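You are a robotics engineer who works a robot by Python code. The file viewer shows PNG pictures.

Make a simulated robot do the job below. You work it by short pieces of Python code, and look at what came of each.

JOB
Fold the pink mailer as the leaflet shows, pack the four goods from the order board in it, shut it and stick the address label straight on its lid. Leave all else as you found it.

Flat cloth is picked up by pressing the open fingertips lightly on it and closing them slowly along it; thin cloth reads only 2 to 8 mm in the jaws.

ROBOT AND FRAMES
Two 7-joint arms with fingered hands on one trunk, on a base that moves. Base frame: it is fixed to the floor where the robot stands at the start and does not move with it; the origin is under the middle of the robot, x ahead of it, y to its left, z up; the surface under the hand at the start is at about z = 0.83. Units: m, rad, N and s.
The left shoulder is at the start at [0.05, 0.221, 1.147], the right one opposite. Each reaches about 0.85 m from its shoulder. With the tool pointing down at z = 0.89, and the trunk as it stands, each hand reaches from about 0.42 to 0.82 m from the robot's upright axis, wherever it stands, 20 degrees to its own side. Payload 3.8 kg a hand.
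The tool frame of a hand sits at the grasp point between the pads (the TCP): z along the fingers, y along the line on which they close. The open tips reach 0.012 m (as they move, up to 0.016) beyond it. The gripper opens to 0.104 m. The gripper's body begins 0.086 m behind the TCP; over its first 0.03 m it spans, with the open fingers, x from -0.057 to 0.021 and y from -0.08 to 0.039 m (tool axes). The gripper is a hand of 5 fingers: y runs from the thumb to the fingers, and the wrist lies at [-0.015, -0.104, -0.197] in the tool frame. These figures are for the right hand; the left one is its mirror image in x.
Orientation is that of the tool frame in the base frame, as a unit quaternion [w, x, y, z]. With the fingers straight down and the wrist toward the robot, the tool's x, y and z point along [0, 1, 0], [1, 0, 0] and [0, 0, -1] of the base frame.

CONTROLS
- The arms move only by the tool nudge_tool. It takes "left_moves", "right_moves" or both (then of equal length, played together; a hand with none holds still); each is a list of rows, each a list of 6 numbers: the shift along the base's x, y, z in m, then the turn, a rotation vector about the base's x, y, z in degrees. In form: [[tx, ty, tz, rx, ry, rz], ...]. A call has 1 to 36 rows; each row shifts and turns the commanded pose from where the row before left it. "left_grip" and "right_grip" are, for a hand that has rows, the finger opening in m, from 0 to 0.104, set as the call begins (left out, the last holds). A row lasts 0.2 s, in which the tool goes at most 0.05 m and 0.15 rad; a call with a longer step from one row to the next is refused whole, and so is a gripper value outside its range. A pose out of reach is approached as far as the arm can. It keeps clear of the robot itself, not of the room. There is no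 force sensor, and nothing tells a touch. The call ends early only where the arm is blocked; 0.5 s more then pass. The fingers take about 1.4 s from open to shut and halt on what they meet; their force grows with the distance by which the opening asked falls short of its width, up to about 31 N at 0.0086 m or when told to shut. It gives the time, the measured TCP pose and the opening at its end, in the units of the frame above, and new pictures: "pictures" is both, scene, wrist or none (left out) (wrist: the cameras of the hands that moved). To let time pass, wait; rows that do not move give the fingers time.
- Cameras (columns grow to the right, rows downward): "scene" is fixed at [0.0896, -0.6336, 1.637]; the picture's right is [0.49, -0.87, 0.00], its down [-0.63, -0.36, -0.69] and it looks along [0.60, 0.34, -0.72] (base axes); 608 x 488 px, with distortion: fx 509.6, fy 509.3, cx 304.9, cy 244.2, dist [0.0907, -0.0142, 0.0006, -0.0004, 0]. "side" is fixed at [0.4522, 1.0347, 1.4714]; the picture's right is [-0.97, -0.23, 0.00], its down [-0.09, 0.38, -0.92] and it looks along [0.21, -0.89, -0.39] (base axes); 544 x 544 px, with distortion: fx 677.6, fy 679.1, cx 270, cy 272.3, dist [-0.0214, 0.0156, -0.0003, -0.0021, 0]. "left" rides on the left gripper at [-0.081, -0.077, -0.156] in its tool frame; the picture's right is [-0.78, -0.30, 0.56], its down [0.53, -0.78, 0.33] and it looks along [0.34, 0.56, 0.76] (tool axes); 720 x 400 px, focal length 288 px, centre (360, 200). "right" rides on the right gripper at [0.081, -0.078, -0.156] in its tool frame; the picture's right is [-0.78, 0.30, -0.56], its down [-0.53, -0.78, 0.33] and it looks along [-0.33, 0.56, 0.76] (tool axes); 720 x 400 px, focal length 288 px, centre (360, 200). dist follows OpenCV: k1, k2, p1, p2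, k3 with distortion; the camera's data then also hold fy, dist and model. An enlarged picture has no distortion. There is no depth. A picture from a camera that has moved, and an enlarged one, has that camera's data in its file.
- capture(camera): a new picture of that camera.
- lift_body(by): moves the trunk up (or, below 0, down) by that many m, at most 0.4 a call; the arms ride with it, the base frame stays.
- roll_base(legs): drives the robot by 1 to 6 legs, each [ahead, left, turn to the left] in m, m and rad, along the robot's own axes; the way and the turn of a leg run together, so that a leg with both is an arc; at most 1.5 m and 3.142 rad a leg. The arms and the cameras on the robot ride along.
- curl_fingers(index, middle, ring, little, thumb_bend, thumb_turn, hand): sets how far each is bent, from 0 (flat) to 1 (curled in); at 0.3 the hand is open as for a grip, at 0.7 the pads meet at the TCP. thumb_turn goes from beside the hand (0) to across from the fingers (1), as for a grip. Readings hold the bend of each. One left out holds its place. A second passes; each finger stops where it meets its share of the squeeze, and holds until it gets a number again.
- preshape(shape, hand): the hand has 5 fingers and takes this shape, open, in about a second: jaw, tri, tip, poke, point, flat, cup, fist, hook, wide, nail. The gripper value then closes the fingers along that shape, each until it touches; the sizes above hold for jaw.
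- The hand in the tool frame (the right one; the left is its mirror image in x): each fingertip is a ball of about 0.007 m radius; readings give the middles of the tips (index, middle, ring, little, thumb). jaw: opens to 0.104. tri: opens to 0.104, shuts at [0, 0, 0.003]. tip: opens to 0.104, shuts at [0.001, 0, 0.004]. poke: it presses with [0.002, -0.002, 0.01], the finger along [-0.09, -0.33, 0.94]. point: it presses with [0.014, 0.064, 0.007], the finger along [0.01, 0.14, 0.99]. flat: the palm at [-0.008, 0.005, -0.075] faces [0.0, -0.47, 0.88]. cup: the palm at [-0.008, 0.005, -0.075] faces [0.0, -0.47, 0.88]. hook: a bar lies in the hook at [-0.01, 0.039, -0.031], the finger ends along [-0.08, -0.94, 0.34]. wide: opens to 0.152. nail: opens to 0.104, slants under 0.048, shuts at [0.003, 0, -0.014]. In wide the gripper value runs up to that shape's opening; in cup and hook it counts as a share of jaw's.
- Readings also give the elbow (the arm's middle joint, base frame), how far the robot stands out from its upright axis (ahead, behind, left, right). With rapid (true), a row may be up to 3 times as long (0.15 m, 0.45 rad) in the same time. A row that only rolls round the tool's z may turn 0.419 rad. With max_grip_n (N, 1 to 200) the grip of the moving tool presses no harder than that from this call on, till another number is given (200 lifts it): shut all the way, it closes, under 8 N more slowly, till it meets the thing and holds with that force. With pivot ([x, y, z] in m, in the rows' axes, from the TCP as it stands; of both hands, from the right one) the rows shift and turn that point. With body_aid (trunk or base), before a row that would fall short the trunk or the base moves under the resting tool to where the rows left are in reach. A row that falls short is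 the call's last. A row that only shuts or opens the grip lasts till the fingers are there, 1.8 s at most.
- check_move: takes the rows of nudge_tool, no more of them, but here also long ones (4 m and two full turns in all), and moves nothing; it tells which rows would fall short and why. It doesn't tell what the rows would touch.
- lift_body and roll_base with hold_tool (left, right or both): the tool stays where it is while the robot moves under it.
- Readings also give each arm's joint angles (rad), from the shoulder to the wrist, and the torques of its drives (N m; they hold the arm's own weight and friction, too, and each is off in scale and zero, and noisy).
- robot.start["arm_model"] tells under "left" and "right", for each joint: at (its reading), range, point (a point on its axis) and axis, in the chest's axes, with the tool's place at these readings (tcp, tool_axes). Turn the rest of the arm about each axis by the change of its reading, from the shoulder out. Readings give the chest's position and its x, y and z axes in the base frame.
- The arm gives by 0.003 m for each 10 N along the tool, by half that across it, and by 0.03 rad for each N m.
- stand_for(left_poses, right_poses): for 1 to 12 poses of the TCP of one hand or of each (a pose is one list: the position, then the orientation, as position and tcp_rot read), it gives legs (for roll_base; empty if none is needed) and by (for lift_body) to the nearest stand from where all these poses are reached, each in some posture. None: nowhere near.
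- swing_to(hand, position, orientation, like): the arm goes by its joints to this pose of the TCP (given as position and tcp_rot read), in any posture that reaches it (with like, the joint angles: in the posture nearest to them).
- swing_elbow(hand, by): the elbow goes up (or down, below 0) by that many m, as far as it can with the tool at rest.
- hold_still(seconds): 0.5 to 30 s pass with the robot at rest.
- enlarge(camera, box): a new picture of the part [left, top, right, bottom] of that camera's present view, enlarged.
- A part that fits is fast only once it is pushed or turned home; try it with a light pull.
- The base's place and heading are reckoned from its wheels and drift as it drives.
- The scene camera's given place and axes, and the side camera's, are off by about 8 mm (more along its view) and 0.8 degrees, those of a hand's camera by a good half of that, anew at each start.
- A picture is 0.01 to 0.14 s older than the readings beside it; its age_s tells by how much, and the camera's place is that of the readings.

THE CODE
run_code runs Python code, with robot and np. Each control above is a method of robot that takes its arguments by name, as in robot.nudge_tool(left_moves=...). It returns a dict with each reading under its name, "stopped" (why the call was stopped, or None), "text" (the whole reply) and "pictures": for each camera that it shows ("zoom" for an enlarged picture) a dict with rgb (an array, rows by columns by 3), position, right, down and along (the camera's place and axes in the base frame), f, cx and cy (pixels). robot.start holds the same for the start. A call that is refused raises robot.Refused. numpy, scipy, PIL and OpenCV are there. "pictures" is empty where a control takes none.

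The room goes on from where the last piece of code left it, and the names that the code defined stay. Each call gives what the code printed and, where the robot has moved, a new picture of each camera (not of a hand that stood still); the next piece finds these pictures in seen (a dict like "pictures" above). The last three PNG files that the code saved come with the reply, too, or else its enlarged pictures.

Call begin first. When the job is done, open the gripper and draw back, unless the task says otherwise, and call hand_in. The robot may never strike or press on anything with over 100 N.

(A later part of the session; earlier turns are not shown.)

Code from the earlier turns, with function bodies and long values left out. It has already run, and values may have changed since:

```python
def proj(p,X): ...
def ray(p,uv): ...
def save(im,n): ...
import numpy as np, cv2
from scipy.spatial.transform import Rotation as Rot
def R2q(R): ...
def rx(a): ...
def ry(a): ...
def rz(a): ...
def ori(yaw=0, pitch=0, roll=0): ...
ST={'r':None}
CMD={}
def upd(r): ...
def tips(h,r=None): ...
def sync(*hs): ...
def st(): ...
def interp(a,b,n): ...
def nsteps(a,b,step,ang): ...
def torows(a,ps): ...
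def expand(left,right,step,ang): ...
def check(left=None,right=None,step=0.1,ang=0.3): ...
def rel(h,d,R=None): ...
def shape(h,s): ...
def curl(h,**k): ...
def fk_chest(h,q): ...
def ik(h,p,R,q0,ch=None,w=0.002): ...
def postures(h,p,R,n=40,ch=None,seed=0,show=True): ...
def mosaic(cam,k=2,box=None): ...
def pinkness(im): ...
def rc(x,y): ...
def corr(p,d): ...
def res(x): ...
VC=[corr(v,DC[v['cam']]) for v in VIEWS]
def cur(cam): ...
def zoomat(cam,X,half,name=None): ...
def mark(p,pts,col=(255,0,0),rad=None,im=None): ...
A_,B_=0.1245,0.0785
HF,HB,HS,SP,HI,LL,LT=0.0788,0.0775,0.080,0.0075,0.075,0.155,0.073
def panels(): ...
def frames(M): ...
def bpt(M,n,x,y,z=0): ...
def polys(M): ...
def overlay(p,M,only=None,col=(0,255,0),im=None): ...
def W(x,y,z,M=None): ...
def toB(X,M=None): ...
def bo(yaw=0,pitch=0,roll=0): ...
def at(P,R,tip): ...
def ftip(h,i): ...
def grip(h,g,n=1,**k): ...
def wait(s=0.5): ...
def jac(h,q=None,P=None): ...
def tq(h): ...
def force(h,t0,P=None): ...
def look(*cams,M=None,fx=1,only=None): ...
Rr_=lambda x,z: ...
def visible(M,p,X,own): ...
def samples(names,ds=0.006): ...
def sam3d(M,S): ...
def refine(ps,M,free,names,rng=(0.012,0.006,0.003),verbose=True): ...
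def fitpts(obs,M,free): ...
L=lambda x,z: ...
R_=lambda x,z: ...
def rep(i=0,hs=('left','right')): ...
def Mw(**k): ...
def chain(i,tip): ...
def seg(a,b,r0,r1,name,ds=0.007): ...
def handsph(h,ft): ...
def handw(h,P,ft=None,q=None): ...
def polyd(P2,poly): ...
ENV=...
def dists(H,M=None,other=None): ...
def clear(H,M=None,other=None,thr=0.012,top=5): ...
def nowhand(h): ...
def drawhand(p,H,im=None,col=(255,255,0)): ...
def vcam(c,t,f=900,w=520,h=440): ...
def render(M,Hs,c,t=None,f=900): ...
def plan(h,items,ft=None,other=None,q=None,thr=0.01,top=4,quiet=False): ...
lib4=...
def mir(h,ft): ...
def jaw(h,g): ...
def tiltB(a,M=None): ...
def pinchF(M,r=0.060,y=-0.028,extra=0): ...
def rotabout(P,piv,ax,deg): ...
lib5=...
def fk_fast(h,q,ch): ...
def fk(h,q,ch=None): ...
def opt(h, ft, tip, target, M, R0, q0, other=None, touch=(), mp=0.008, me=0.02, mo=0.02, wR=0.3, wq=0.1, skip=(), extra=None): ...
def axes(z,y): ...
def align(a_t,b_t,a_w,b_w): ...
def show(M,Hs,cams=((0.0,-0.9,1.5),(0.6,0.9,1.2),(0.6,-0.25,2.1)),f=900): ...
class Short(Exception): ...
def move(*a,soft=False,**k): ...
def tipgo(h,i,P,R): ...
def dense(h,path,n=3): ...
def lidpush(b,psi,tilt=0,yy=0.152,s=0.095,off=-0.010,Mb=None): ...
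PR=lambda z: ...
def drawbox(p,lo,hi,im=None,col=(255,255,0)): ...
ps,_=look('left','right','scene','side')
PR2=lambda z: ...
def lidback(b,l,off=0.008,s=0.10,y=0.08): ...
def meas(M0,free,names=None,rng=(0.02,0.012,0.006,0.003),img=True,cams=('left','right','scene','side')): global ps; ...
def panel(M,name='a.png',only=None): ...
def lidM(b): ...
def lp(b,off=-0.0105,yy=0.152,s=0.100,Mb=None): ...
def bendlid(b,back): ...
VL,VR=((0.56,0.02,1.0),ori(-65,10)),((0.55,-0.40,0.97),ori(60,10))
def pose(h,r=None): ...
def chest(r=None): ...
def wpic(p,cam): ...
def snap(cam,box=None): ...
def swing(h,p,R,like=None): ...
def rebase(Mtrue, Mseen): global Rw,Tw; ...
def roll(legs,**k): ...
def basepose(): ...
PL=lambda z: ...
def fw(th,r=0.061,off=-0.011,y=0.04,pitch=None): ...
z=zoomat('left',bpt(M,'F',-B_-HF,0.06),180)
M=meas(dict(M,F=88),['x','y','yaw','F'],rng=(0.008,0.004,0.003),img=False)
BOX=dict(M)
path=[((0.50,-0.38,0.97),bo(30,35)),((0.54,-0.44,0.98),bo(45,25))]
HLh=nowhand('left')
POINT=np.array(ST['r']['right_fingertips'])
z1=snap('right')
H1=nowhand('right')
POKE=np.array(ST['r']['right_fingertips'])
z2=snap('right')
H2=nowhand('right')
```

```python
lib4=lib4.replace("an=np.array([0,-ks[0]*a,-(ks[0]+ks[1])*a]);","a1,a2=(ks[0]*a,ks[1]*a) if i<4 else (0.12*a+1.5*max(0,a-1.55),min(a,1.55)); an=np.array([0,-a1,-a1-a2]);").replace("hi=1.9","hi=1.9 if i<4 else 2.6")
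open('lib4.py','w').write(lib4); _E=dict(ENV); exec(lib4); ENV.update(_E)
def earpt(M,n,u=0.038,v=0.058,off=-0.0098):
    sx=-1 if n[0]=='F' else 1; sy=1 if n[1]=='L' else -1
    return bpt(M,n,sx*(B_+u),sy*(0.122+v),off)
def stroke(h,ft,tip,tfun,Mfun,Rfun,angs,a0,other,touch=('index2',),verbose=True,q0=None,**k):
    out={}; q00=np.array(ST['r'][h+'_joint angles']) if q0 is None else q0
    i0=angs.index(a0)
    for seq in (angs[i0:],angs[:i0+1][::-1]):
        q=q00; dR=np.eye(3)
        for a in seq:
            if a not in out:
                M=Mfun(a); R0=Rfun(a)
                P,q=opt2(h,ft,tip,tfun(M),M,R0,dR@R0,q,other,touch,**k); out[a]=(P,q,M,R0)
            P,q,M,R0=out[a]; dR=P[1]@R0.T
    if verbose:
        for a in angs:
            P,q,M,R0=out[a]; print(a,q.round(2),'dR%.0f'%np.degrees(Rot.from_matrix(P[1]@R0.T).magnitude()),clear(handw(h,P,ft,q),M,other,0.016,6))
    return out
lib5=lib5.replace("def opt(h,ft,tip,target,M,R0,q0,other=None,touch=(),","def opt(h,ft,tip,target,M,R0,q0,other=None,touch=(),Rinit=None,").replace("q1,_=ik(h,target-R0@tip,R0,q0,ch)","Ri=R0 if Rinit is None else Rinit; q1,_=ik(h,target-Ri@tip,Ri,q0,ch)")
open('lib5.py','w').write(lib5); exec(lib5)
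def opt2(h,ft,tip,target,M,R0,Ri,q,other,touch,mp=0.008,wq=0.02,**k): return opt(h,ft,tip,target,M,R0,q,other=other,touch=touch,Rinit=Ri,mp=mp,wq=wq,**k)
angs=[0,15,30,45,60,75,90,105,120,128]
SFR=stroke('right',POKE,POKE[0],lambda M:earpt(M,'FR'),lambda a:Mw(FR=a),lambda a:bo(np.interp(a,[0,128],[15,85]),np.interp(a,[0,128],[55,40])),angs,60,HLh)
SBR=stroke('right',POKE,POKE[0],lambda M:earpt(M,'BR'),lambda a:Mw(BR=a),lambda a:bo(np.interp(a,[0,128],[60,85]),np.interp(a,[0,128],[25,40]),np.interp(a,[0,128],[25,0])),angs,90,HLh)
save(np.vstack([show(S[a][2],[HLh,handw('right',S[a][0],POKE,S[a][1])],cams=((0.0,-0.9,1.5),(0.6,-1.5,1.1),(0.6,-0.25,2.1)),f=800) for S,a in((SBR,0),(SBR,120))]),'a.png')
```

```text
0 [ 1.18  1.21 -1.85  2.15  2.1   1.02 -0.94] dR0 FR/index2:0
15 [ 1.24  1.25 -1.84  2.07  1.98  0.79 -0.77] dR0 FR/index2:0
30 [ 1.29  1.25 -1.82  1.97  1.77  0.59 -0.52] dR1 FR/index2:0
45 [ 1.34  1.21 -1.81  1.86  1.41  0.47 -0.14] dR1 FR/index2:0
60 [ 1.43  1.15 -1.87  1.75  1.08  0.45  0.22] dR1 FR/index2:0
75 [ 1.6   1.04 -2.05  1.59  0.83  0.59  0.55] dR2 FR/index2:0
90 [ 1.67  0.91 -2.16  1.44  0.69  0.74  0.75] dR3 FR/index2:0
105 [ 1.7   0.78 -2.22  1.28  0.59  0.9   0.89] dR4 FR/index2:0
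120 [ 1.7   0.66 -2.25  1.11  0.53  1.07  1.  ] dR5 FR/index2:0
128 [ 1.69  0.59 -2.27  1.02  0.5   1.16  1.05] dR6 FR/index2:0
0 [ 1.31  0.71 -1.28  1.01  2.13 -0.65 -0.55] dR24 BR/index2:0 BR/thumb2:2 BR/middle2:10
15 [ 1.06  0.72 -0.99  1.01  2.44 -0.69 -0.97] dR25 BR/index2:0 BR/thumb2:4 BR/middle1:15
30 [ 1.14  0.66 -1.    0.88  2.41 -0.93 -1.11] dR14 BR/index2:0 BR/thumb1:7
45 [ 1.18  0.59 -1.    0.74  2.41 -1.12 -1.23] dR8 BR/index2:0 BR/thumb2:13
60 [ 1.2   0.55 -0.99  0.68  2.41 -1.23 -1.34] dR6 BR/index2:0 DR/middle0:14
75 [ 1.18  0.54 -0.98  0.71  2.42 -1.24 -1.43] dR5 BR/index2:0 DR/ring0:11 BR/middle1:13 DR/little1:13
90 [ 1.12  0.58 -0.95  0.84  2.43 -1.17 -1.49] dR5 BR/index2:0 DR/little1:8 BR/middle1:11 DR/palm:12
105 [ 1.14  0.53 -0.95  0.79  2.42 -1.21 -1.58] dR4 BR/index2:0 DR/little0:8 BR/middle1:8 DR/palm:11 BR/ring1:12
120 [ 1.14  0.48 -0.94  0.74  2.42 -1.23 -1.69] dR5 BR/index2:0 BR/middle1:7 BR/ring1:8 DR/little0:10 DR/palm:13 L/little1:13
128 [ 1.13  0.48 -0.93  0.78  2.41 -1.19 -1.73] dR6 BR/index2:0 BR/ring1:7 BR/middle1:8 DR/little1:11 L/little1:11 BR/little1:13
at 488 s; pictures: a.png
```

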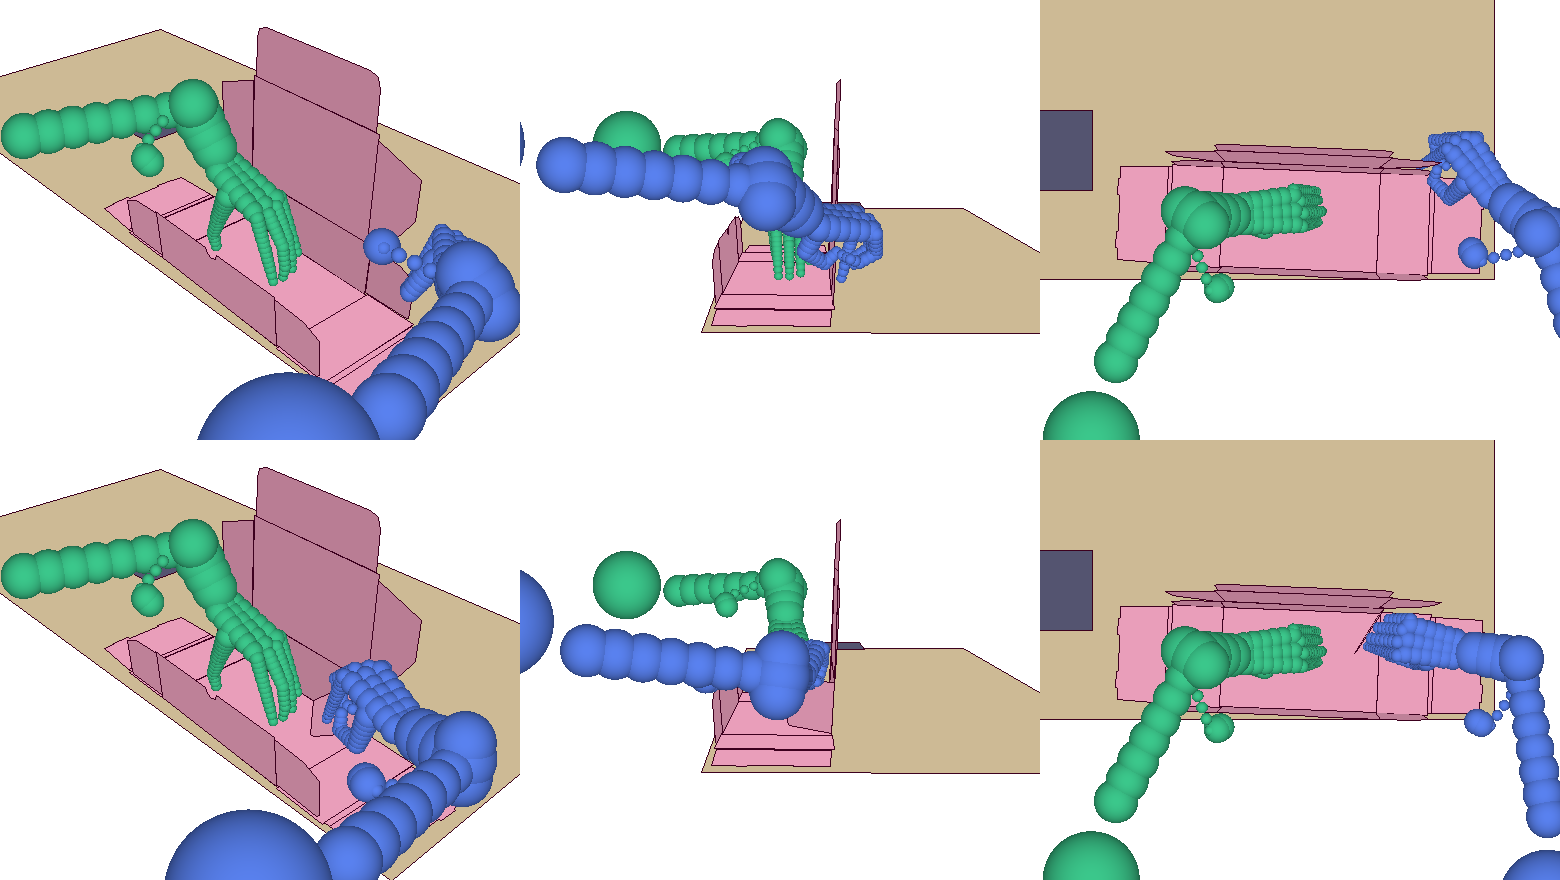

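```python
st()
def pk(S,a,n,u=0.038,v=0.058,off=-0.0098,tip=None,aR=None):
    ks=sorted(S); aR=a if aR is None else aR; aR=min(max(aR,ks[0]),ks[-1]); i=min(max(np.searchsorted(ks,aR),1),len(ks)-1); t=(aR-ks[i-1])/(ks[i]-ks[i-1])
    R1,R2=S[ks[i-1]][0][1],S[ks[i]][0][1]; R=Rot.from_rotvec(Rot.from_matrix(R2@R1.T).as_rotvec()*t).as_matrix()@R1
    return at(earpt(Mw(**{n:a}),n,u,v,off),R,tip)
bk=lambda a,**k: pk(SBR,a,'BR',tip=POKE[0],**k)
appr=[bk(0,u=0.08,v=0.095,off=0.07),bk(0,u=0.04,v=0.095,off=0.03),bk(0,v=0.092,off=-0.013),bk(0,v=0.066,off=-0.013)]
stk=[(a,bk(a,v=np.interp(a,[0,30],[0.066,0.058]))) for a in (0,15,30,45,60,75,90,105,120)]
plan('right',[(i,P,BOX) for i,P in enumerate(dense('right',appr,2))]+[(a,P,Mw(BR=a)) for a,P in stk[:3]],other=HLh,thr=0.03,top=5)
r=check(right=appr+[P for a,P in stk],step=0.05,ang=0.2)
```

```text
left p [ 0.5937 -0.2263  0.842 ] err [ 0.6 -0.  15. ] [-1.5 -1.  -0.1] gap 0.0925 q [1.227, 0.293, -0.956, 0.972, 1.503, -1.281, -1.061] elb [0.31 0.02 1.03]
right p [ 0.5401 -0.4396  0.9795] err [ 0.1  0.4 -0.5] [-0.2 -0.2  0. ] gap 0.0 q [1.588, 1.29, -1.525, 1.962, 1.672, -0.44, -0.187] elb [ 0.14 -0.75  1.13]
t 486.9 chest [-0.002 -0.258  1.151] base [-0.0967, -0.2378, -0.356]
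0 e0 j4:0.77 elb [ 0.17 -0.74  1.12] 
1 e0 j5:0.72 elb [ 0.19 -0.72  1.1 ] shelf/little0:30
2 e0 j5:0.68 elb [ 0.21 -0.71  1.09] shelf/little0:21 shelf/palm:22
3 e0 j5:0.64 elb [ 0.22 -0.69  1.07] shelf/palm:12 shelf/little0:20 BR/index2:29
4 e0 j5:0.62 elb [ 0.24 -0.67  1.07] shelf/palm:1 BR/index2:13 shelf/little0:21
5 e0 j5:0.60 elb [ 0.26 -0.65  1.07] shelf/palm:-9 shelf/wrist:10 BR/index2:12 shelf/little0:21 BR/thumb2:26
6 e0 j5:0.62 elb [ 0.26 -0.65  1.07] shelf/palm:3 BR/index2:4 shelf/wrist:10 BR/thumb2:14 BR/middle1:25
7 e0 j5:0.63 elb [ 0.26 -0.65  1.07] BR/thumb2:3 BR/index2:3 shelf/palm:13 shelf/wrist:13 BR/middle1:16
0 e0 j5:0.63 elb [ 0.26 -0.65  1.07] BR/index2:0 BR/thumb2:5 BR/middle2:14 shelf/palm:15 shelf/wrist:16
15 e0 j5:0.37 elb [ 0.23 -0.66  1.02] BR/index2:0 BR/thumb2:8 shelf/palm:15 BR/middle1:16
30 e0 j5:0.41 elb [ 0.25 -0.64  1.03] BR/index2:0 BR/thumb1:7 shelf/palm:19 BR/middle1:20 DR/index0:25
every row is in reach
right fingertips at the last pose, as now bent (base frame): [[0.457, -0.549, 0.874], [0.448, -0.586, 0.909], [0.458, -0.601, 0.913], [0.465, -0.612, 0.917], [0.437, -0.574, 0.905]]
at 490 s; pictures: scene, side
```

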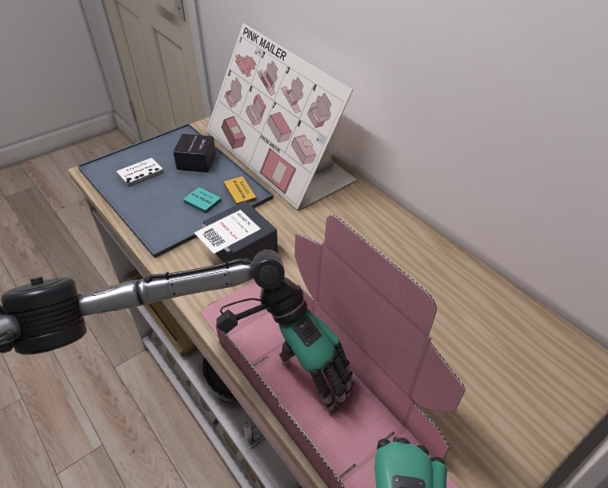

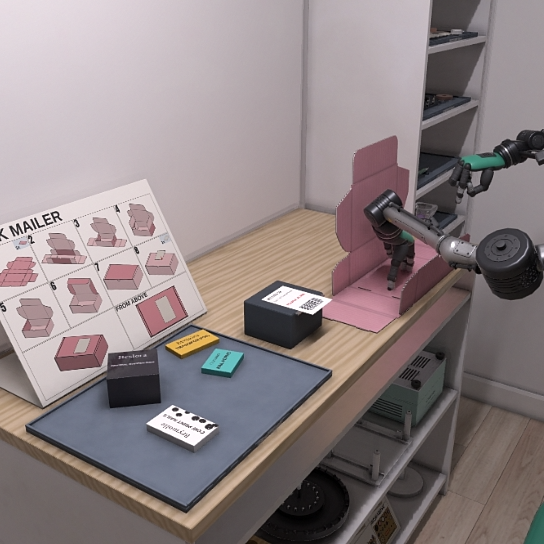

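```python
def drawl(p,a,b,im=None,col=(255,255,0)):
    im=p['rgb'].copy() if im is None else im
    uv=proj(p,np.linspace(a,b,40)); uv=uv[np.abs(uv).max(1)<5000]
    if len(uv)>1: cv2.polylines(im,[np.round(uv).astype(np.int32)],False,col,1)
    return im
o=[]
for p in (VC[3],VC[9],snap('side',[330,80,510,260])):
    im=drawl(p,(0.66,-0.578,0.3),(0.66,-0.578,1.5)); im=drawl(p,(0.66,-0.578,0.83),(1.08,-0.578,0.83),im); im=drawl(p,(0.70,-0.60,0.3),(0.70,-0.60,1.5),im,(0,255,255))
    o.append(im)
save(o[0],'a.png'); save(o[2],'b.png')
```

```text
at 492 s; pictures: a.png, b.png
```

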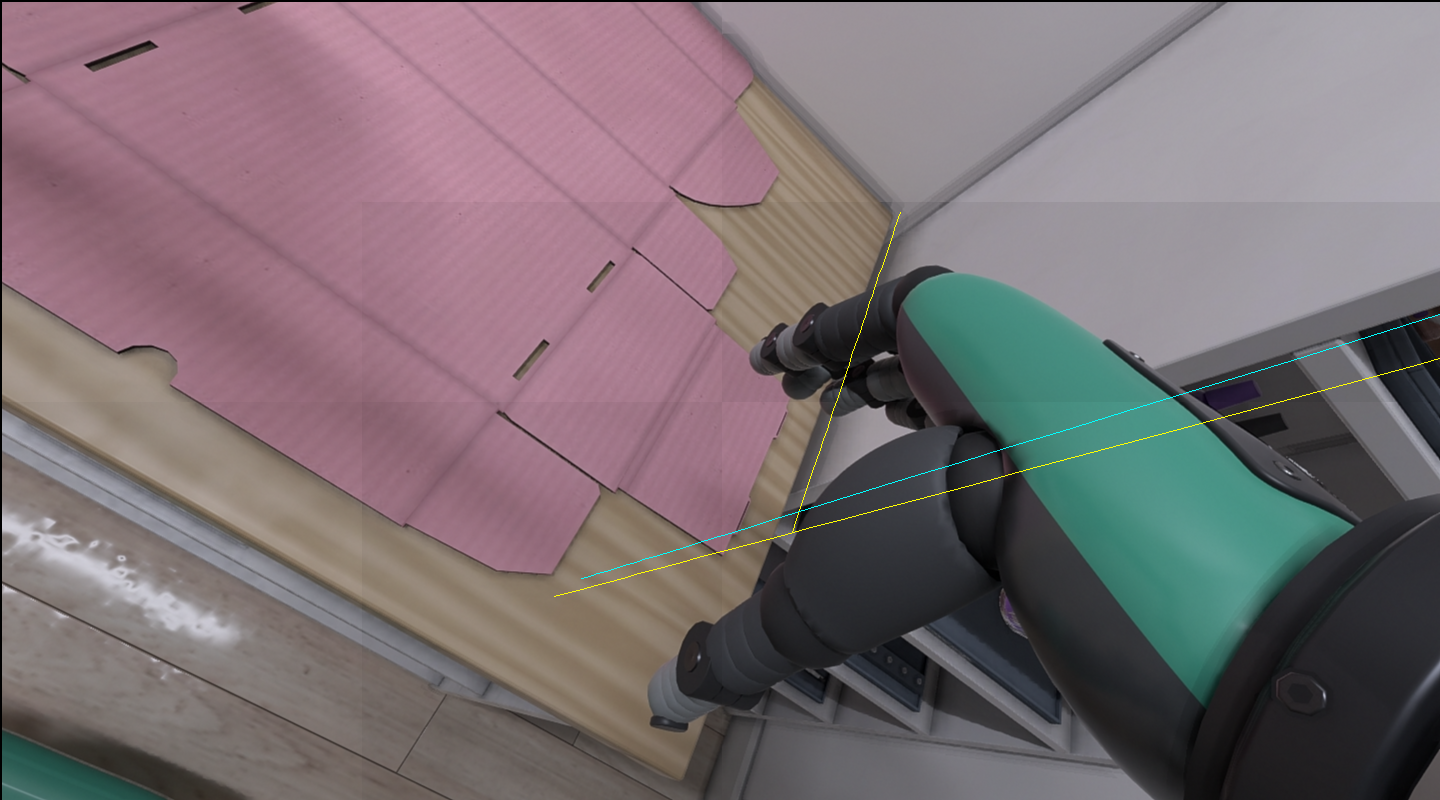

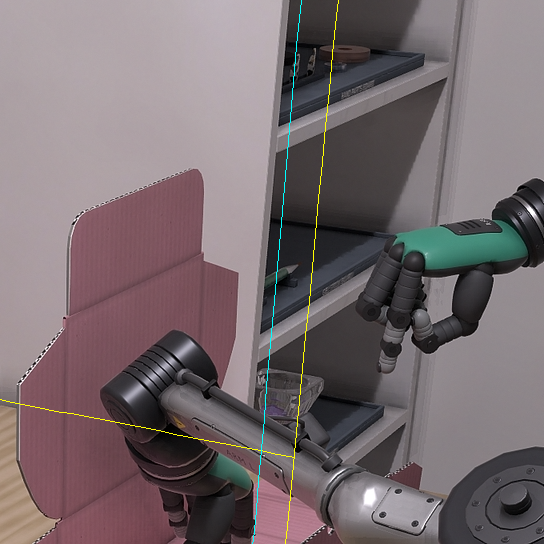

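```python
pz=snap('side',[330,80,510,260])
def vplane(p,uv1,uv2):
    c,a=ray(p,uv1); _,b=ray(p,uv2); n=np.cross(a,b); return n/np.linalg.norm(n),c
n1,c1=vplane(VC[3],(1180,368),(1438,270)); n2,c2=vplane(pz,(279,0),(254,400))
for z in (0.9,1.1): print(np.linalg.solve(np.array([n1[:2],n2[:2]]),np.array([n1@c1-n1[2]*z,n2@c2-n2[2]*z])))
```

```text
[ 0.7149 -0.6087]
[ 0.7149 -0.5968]
at 494 s; pictures: 551_zoom.png
```

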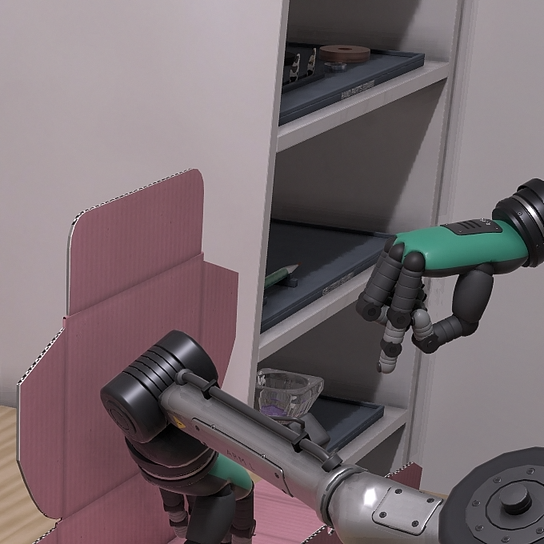

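```python
ENV['shelf']=((0.705,-1.0,0),(1.1,-0.588,2.0))
move(left=PL(0.001),step=0.004)
move(right=appr[:2],step=0.025); move(right=appr[2:],step=0.008)
z0=snap('right')
move(right=[P for a,P in stk[:5]],step=0.008,ang=0.08)
NM=['F','FL','FR','base','SL','SR','L','T','DL','DR','BL','BR','IL','IR']
M=meas(Mw(BR=58),['x','y','yaw','B','BR'],cams=('left','right'))
save(overlay(z0,BOX),'b.png')
```

```text
{'x': 0.5951, 'y': -0.2587, 'yaw': -1.9, 'B': 89.9, 'BR': 62.0} n 321 med 0.84
at 508 s; pictures: scene, right, side, a.png, b.png
```

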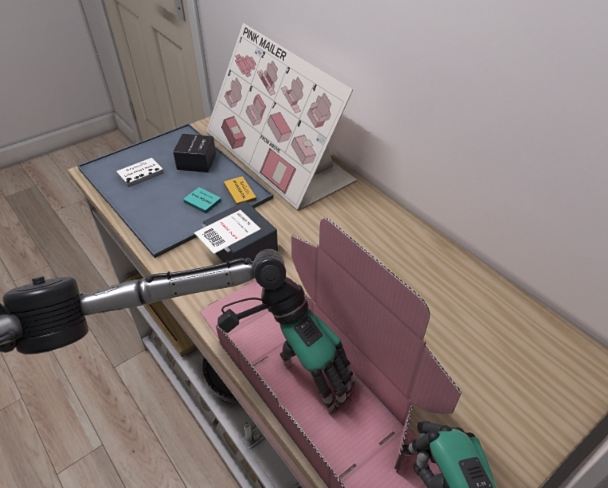

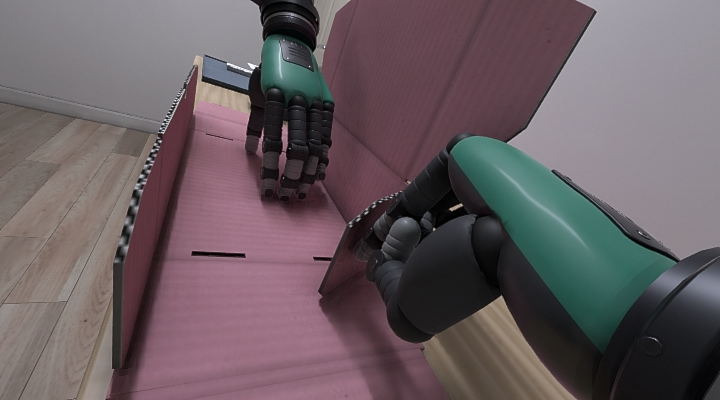

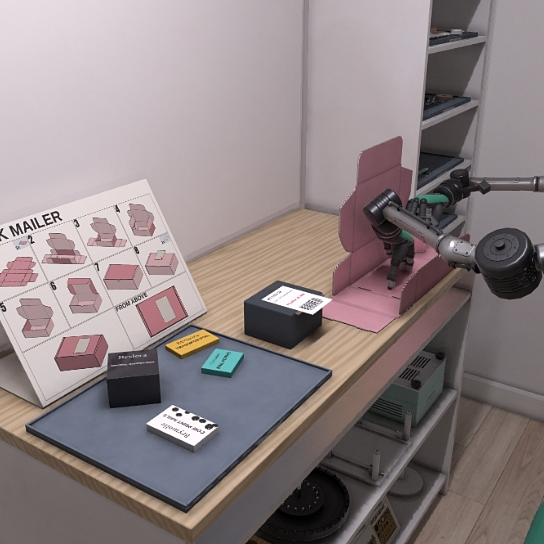

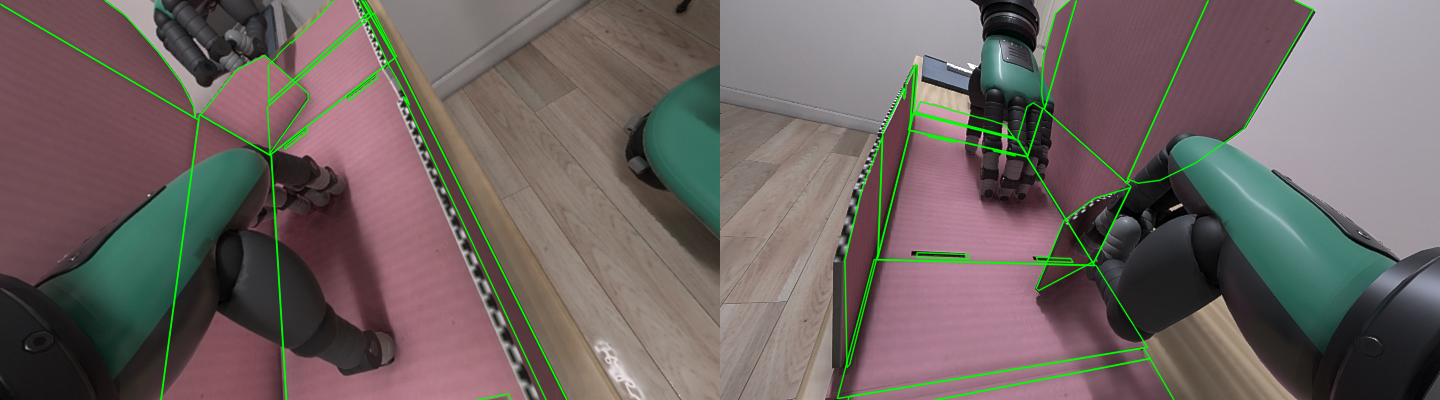

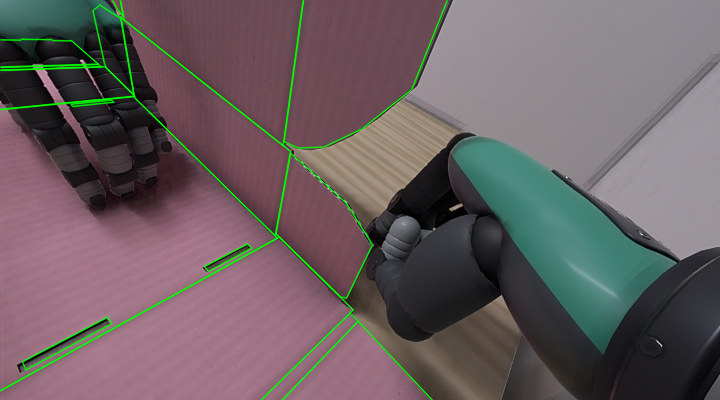

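```python
move(right=[bk(a,u=0.033) for a in (75,90,105,116)],step=0.008,ang=0.08); wait(1)
M1=meas(Mw(BR=115),['x','y','yaw','B','BR'],img=False)
move(right=[bk(a,u=0.033) for a in (100,85,70)],step=0.012); wait()
M=meas(Mw(BR=86),['x','y','yaw','B','BR'],img=False); ps=ps[:2]; panel(M)
```

```text
{'x': 0.5949, 'y': -0.257, 'yaw': -2.1, 'B': 85.1, 'BR': 117.3} n 897 med 0.98
{'x': 0.5951, 'y': -0.258, 'yaw': -2.0, 'B': 83.0, 'BR': 88.5} n 952 med 0.9
at 524 s; pictures: scene, right, side, a.png
```

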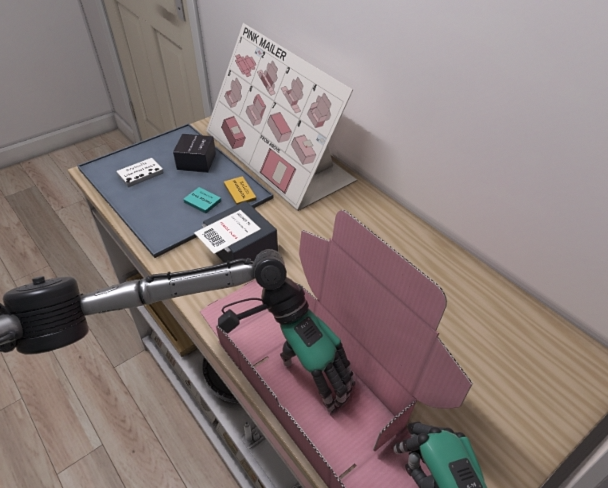

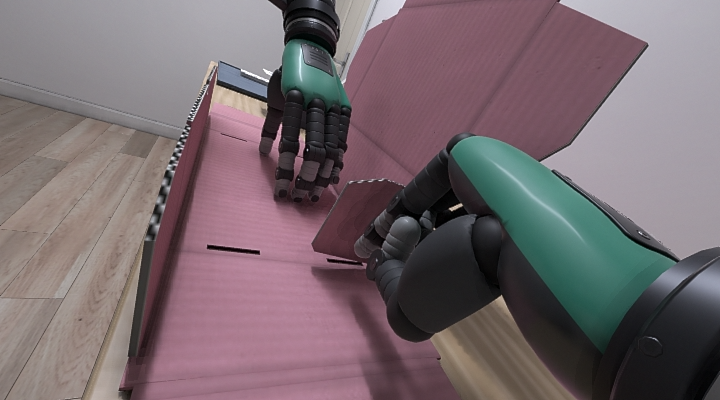

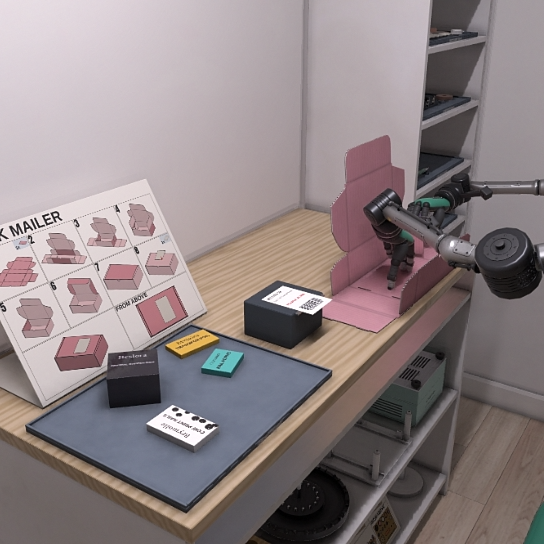

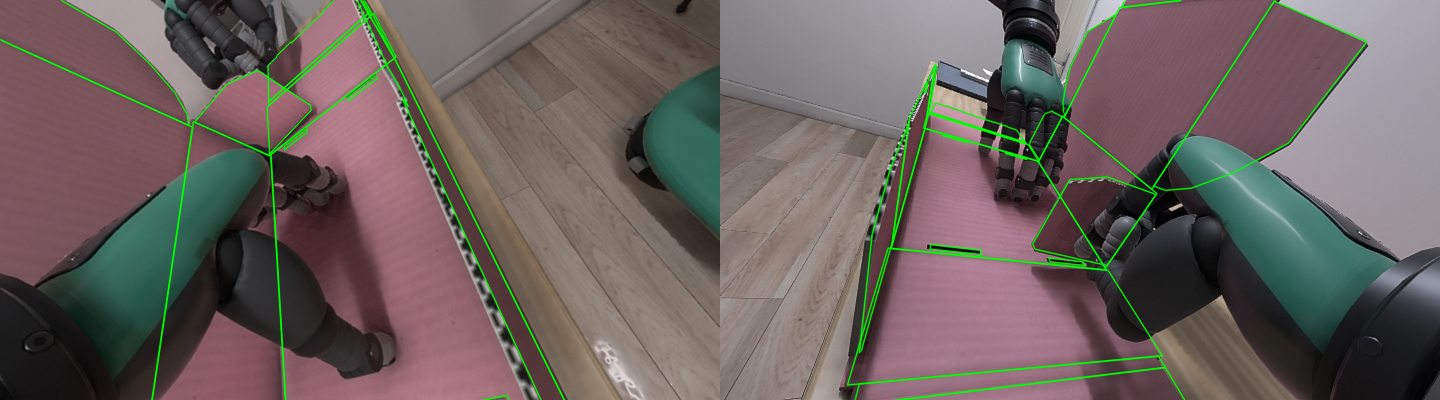

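```python
BOX=dict(M)
uu=lambda a: np.interp(a,[50,120],[0.052,0.022])
SFR=stroke('right',POKE,POKE[0],lambda M:earpt(M,'FR',u=uu(M['FR'])),lambda a:Mw(FR=a),lambda a:bo(np.interp(a,[0,60,128],[20,55,60]),np.interp(a,[0,60,128],[40,35,30])),[0,15,30,45,60,75,90,105,120],60,HLh,mp=0.012)
fk_=lambda a,**k: pk(SFR,a,'FR',tip=POKE[0],**k)
P=CMD['right']; up=(P[0]+np.array([-0.01,-0.03,0.085]),P[1])
appr=[(P[0]+np.array([-0.005,-0.02,0.0]),P[1]),up,fk_(0,u=0.125,v=0.07,off=0.0,aR=20),fk_(0,u=0.11,off=-0.04),fk_(0,u=0.052,off=-0.03)]
plan('right',[(i,P,BOX) for i,P in enumerate(dense('right',appr,2))],other=HLh,thr=0.025,top=5)
r=check(right=appr+[fk_(a,u=uu(a)) for a in (0,30,60,90,116)],step=0.05,ang=0.2)
```

```text
0 [-0.06  0.97 -0.35  2.23  2.45  0.41 -1.71] dR9 FR/index2:0
15 [ 0.03  1.03 -0.35  2.12  2.51  0.17 -1.66] dR10 FR/index2:0
30 [ 0.19  1.06 -0.42  1.98  2.56 -0.07 -1.63] dR10 FR/index2:0
45 [ 0.39  1.05 -0.55  1.82  2.58 -0.3  -1.6 ] dR11 FR/index2:0
60 [ 0.56  0.96 -0.64  1.63  2.56 -0.56 -1.58] dR13 FR/index2:0
75 [ 0.63  0.9  -0.69  1.55  2.54 -0.61 -1.53] dR14 FR/index2:0
90 [ 0.71  0.86 -0.76  1.47  2.51 -0.66 -1.46] dR16 FR/index2:0
105 [ 0.74  0.81 -0.8   1.42  2.5  -0.68 -1.42] dR18 FR/index2:0 BR/middle1:12 BR/ring1:12
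120 [ 0.57  0.69 -0.62  1.41  2.58 -0.71 -1.72] dR26 FR/index2:0 BR/ring0:9 FR/thumb2:11 SR/thumb1:11 table/thumb1:14 table/j6:15
0 e0 j5:0.47 elb [ 0.27 -0.61  1.02] 
1 e0 j5:0.46 elb [ 0.27 -0.62  1.02] 
2 e0 j5:0.46 elb [ 0.26 -0.64  1.03] DR/little1:24
3 e0 j5:0.47 elb [ 0.25 -0.65  1.05] 
4 e0 j5:0.36 elb [ 0.14 -0.74  1.06] 
5 e0 j4:0.27 elb [ 0.08 -0.77  1.11] 
6 e0 j4:0.16 elb [ 0.07 -0.77  1.11] 
7 e0 j4:0.07 elb [ 0.07 -0.76  1.1 ] 
8 e0 j4:0.15 elb [ 0.08 -0.76  1.08] 
9 e0 j4:0.23 elb [ 0.08 -0.75  1.06] FR/index2:21
every row is in reach
right fingertips at the last pose, as now bent (base frame): [[0.41, -0.535, 0.861], [0.387, -0.574, 0.887], [0.391, -0.592, 0.887], [0.394, -0.605, 0.889], [0.381, -0.559, 0.885]]
at 526 s; pictures: scene, side
```

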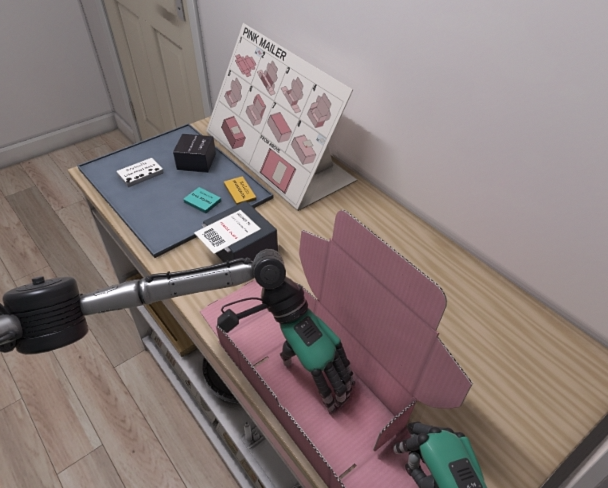

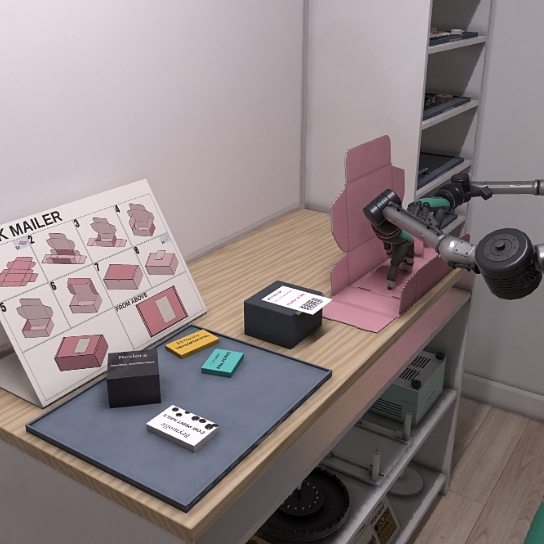

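```python
move(right=appr,step=0.02)
move(right=[fk_(a,u=uu(a),aR=min(a,107)) for a in (0,15,30,45,60,75,90,102,113)],step=0.008,ang=0.08); wait(15)
M1=meas(Mw(FR=113),['x','y','yaw','F','FR'],img=False)
move(right=[fk_(a,u=0.023,aR=min(a,107)) for a in (100,85,65)],step=0.012); wait()
M=meas(Mw(FR=86),['x','y','yaw','F','FR','B','BR'],img=False); ps=ps[:2]; panel(M)
```

```text
{'x': 0.5952, 'y': -0.2582, 'yaw': -2.0, 'F': 84.6, 'FR': 111.6} n 866 med 0.96
{'x': 0.5951, 'y': -0.2585, 'yaw': -2.0, 'F': 84.7, 'FR': 87.3, 'B': 82.8, 'BR': 89.3} n 958 med 0.91
at 563 s; pictures: scene, right, side, a.png
```

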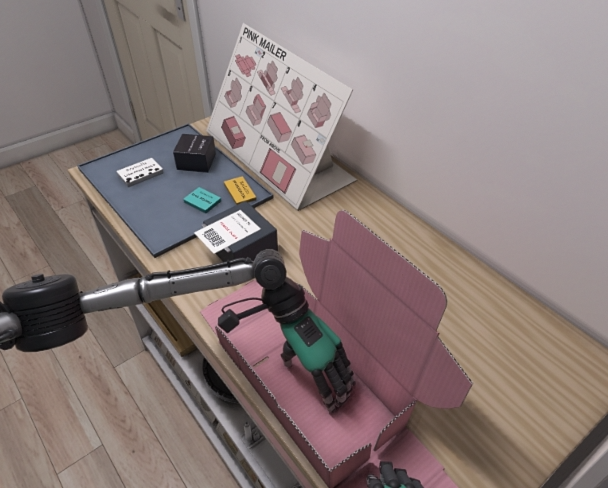

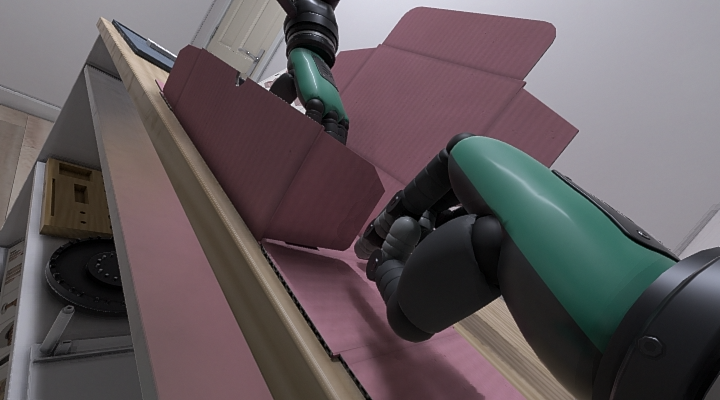

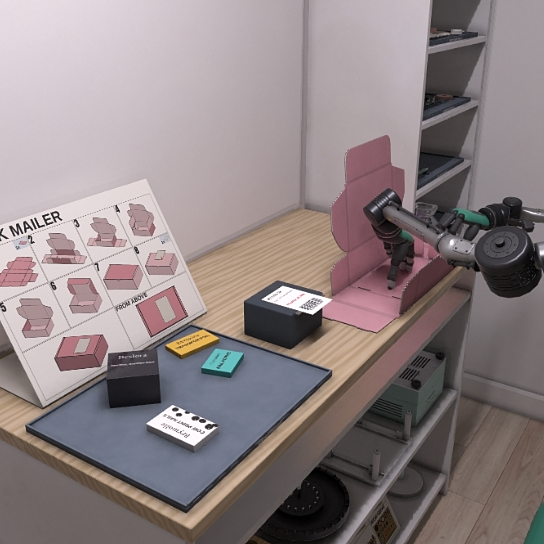

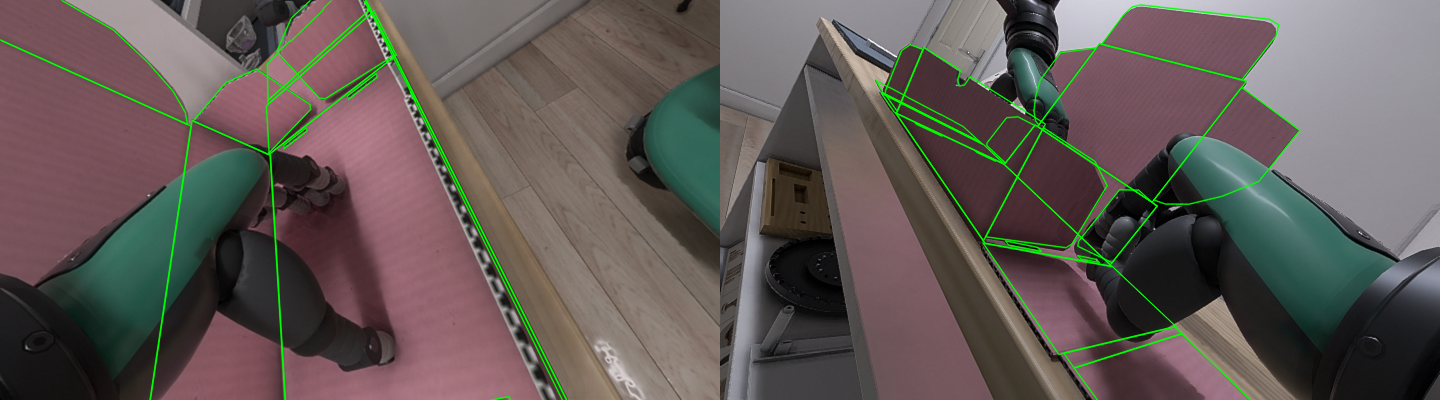

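```python
BOX=dict(M)
P=CMD['right']
move(right=[(P[0]+np.array([0,-0.02,0.01]),P[1]),(P[0]+np.array([0,-0.03,0.11]),P[1]),((0.54,-0.46,0.98),bo(60,20))],step=0.02)
move(left=[PL(0.02)],step=0.008); move(left=[PL(0.14),((0.56,-0.02,0.99),bo(-60,20))])
shape('right','jaw'); shape('left','poke'); grip('right',0.104); wait()
POKEL=np.array(ST['r']['left_fingertips']); print(POKEL)
PR=lambda z:(W(-0.004,-0.012,z),bo(84))
o=plan('right',[(i,P,BOX) for i,P in enumerate(dense('right',[PR(0.13),PR(0.011)],3))],other=nowhand('left'),thr=0.025,top=8); HRh=o[-1][1]
angs=[0,15,30,45,60,75,90,105,115]
SBL=stroke('left',POKEL,POKEL[0],lambda M:earpt(M,'BL',u=uu(M['BL']) if M['BL']>30 else 0.045,v=np.interp(M['BL'],[0,30],[0.066,0.060])),lambda a:Mw(BL=a),lambda a:bo(-np.interp(a,[0,60,128],[55,65,70]),np.interp(a,[0,128],[25,38]),-np.interp(a,[0,128],[25,0])),angs,90,HRh,mp=0.016)
```

```text
[[-0.0025  0.001   0.0025]
 [ 0.0095 -0.0038 -0.0473]
 [ 0.0257 -0.007  -0.0548]
 [ 0.0371 -0.0082 -0.0621]
 [-0.0057 -0.0029 -0.0407]]
0 e0 j6:0.85 elb [ 0.23 -0.68  1.05] 
1 e0 j6:0.72 elb [ 0.28 -0.62  1.06] 
2 e0 j6:0.62 elb [ 0.32 -0.54  1.08] 
3 e0 j6:0.68 elb [ 0.31 -0.54  1.07] 
4 e0 j2:0.70 elb [ 0.31 -0.54  1.05] 
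5 e0 j2:0.68 elb [ 0.3  -0.54  1.03] base/middle2:0 base/thumb2:2 base/index2:2 table/middle2:3 table/thumb2:4 table/index2:4 base/ring2:5 table/ring2:8
0 [ 1.26  0.41 -0.73  0.44  1.95 -1.07 -0.68] dR25 BL/index2:0 BL/thumb2:9
15 [ 1.25  0.41 -0.7   0.44  1.99 -1.16 -0.82] dR22 BL/index2:0 BL/thumb2:8
30 [ 1.23  0.41 -0.67  0.44  2.03 -1.23 -0.94] dR19 BL/index2:0 BL/thumb2:8
45 [ 1.23  0.41 -0.65  0.45  2.06 -1.31 -1.03] dR18 BL/index2:0 BL/thumb1:14
60 [ 1.15  0.45 -0.65  0.61  2.05 -1.28 -0.96] dR21 BL/index2:0 DL/middle0:15
75 [ 0.91  0.57 -0.57  1.01  2.09 -1.02 -0.98] dR21 BL/index2:0
90 [ 0.74  0.47 -0.36  1.07  2.11 -1.02 -1.3 ] dR21 BL/index2:0
105 [ 0.75  0.42 -0.35  1.02  2.11 -1.08 -1.5 ] dR18 BL/index2:0 BL/middle1:16
115 [ 0.77  0.4  -0.38  0.99  2.15 -1.11 -1.71] dR19 BL/index2:0 BL/middle0:14 table/j6:15
at 577 s; pictures: scene, right, left, side
```

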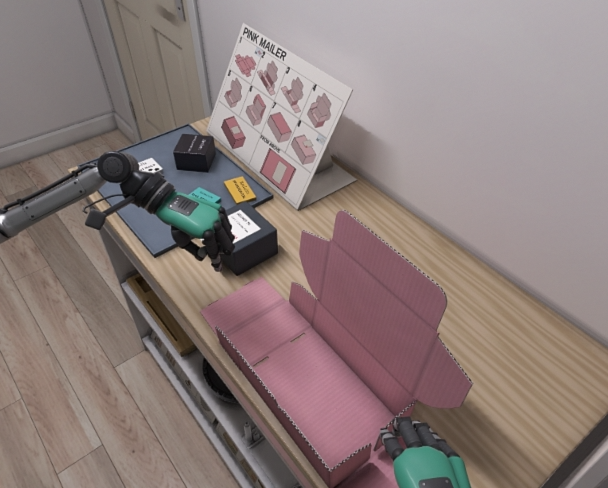

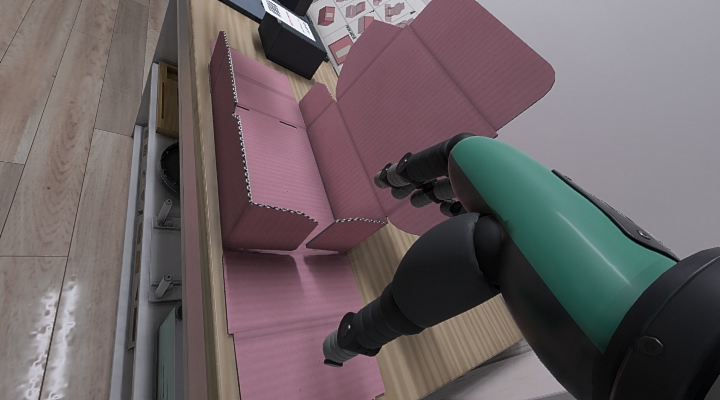

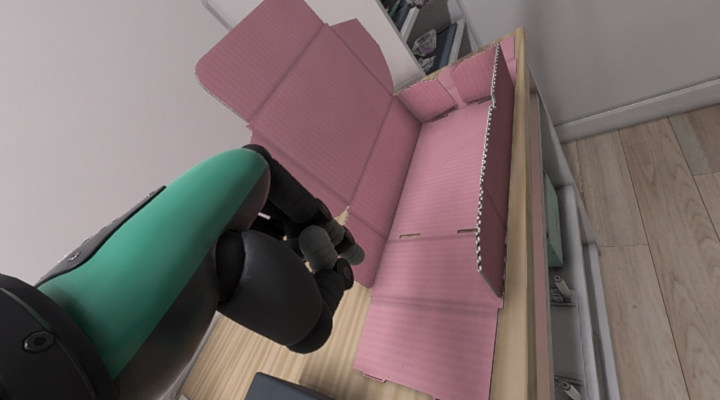

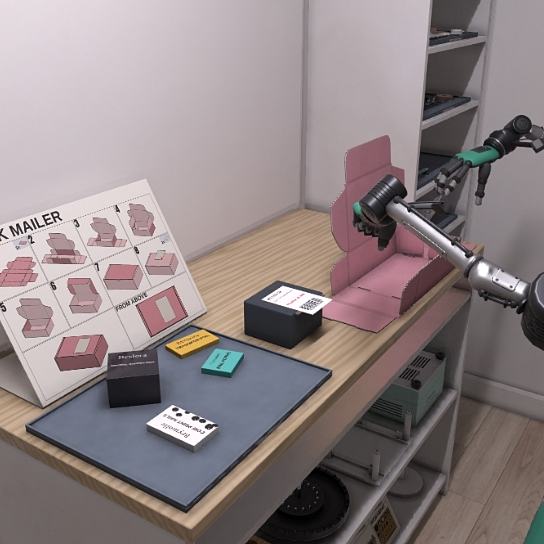

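```python
upd(robot.lift_body(by=-0.05,hold_tool='both'))
move(right=[PR(0.13),PR(0.02)],step=0.025); move(right=PR(0.002),step=0.005)
HRh=nowhand('right')
uu=lambda a: np.interp(a,[60,115],[0.048,0.028])
SBL=stroke('left',POKEL,POKEL[0],lambda M:earpt(M,'BL',u=uu(M['BL']),v=np.interp(M['BL'],[0,30],[0.066,0.060])),lambda a:Mw(BL=a),lambda a:bo(-np.interp(a,[0,60,128],[55,65,70]),np.interp(a,[0,128],[25,38]),-np.interp(a,[0,128],[25,0])),angs,90,HRh,mp=0.016)
bl=lambda a,**k: pk(SBL,a,'BL',tip=POKEL[0],**k)
appr=[bl(0,u=0.10,v=0.095,off=0.06),bl(0,u=0.055,v=0.095,off=0.02),bl(0,u=0.048,v=0.091,off=-0.013),bl(0,u=0.048,v=0.066,off=-0.013)]
stk=[(a,bl(a,u=uu(a),v=np.interp(a,[0,30],[0.066,0.060]),aR=min(a,103))) for a in (0,15,30,45,60,75,90,100,107)]
plan('left',[(i,P,BOX) for i,P in enumerate(dense('left',appr,2))]+[(a,P,Mw(BL=a)) for a,P in stk[-2:]],other=HRh,thr=0.025,top=5)
r=check(left=appr+[P for a,P in stk],step=0.05,ang=0.2)
```

```text
0 [ 1.4   0.41 -0.61  0.44  1.84 -1.28 -0.68] dR19 BL/index2:0 BL/thumb1:10
15 [ 1.39  0.41 -0.59  0.44  1.87 -1.36 -0.77] dR18 BL/index2:0 BL/thumb2:9
30 [ 1.38  0.4  -0.58  0.45  1.91 -1.43 -0.87] dR17 BL/index2:0 BL/thumb2:10
45 [ 1.37  0.4  -0.58  0.45  1.92 -1.49 -0.89] dR20 BL/index2:0 BL/thumb1:15
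60 [ 1.11  0.55 -0.52  0.96  1.95 -1.26 -0.73] dR21 BL/index2:0 DL/middle0:15
75 [ 0.92  0.69 -0.54  1.27  2.07 -0.94 -0.81] dR21 BL/index2:0
90 [ 0.77  0.58 -0.36  1.32  2.08 -0.95 -1.1 ] dR20 BL/index2:0
105 [ 0.77  0.52 -0.35  1.29  2.08 -0.99 -1.29] dR18 BL/index2:0
115 [ 0.76  0.48 -0.33  1.27  2.09 -1.02 -1.43] dR18 BL/index2:0 BL/middle0:15
0 e0 j6:0.76 elb [0.23 0.18 0.99] 
1 e0 j6:0.77 elb [0.26 0.15 0.98] 
2 e0 j6:0.76 elb [0.28 0.13 0.98] 
3 e0 j4:0.72 elb [0.29 0.11 0.99] BL/index2:21 disp/little2:23
4 e0 j4:0.51 elb [0.31 0.09 1.  ] BL/index2:10 disp/palm:21 label/palm:23 disp/little2:24
5 e4 j4:0.16 elb [0.34 0.05 1.04] BL/index2:12 disp/palm:16 label/palm:19 disp/little0:23
6 e1 j4:0.16 elb [0.34 0.04 1.04] BL/index2:4 disp/palm:18 label/palm:20 BL/thumb1:20
7 e0 j4:0.32 elb [0.33 0.05 1.02] BL/index2:3 BL/thumb2:8 disp/palm:19 label/palm:23 BL/middle2:24
100 e0 j5:0.86 elb [0.22 0.09 0.88] BL/index2:0 BL/middle0:18 label/wrist:20 label/j6:23
107 e0 j5:0.86 elb [0.22 0.09 0.88] BL/index2:0 BL/middle1:16 label/wrist:21 label/j6:22 BL/ring0:24
left hand would fall short: row 7 (row 7: the arm is stretched; short by 0.003 m and 0.0 rad; another posture of the arm reaches the last pose; with body_aid the robot looks for a place from which the rows are in reach)
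left fingertips at the last pose, as now bent (base frame): [[0.534, -0.351, 0.871], [0.544, -0.307, 0.897], [0.559, -0.297, 0.897], [0.571, -0.29, 0.899], [0.529, -0.314, 0.895]]
at 583 s; pictures: scene, right, side
```

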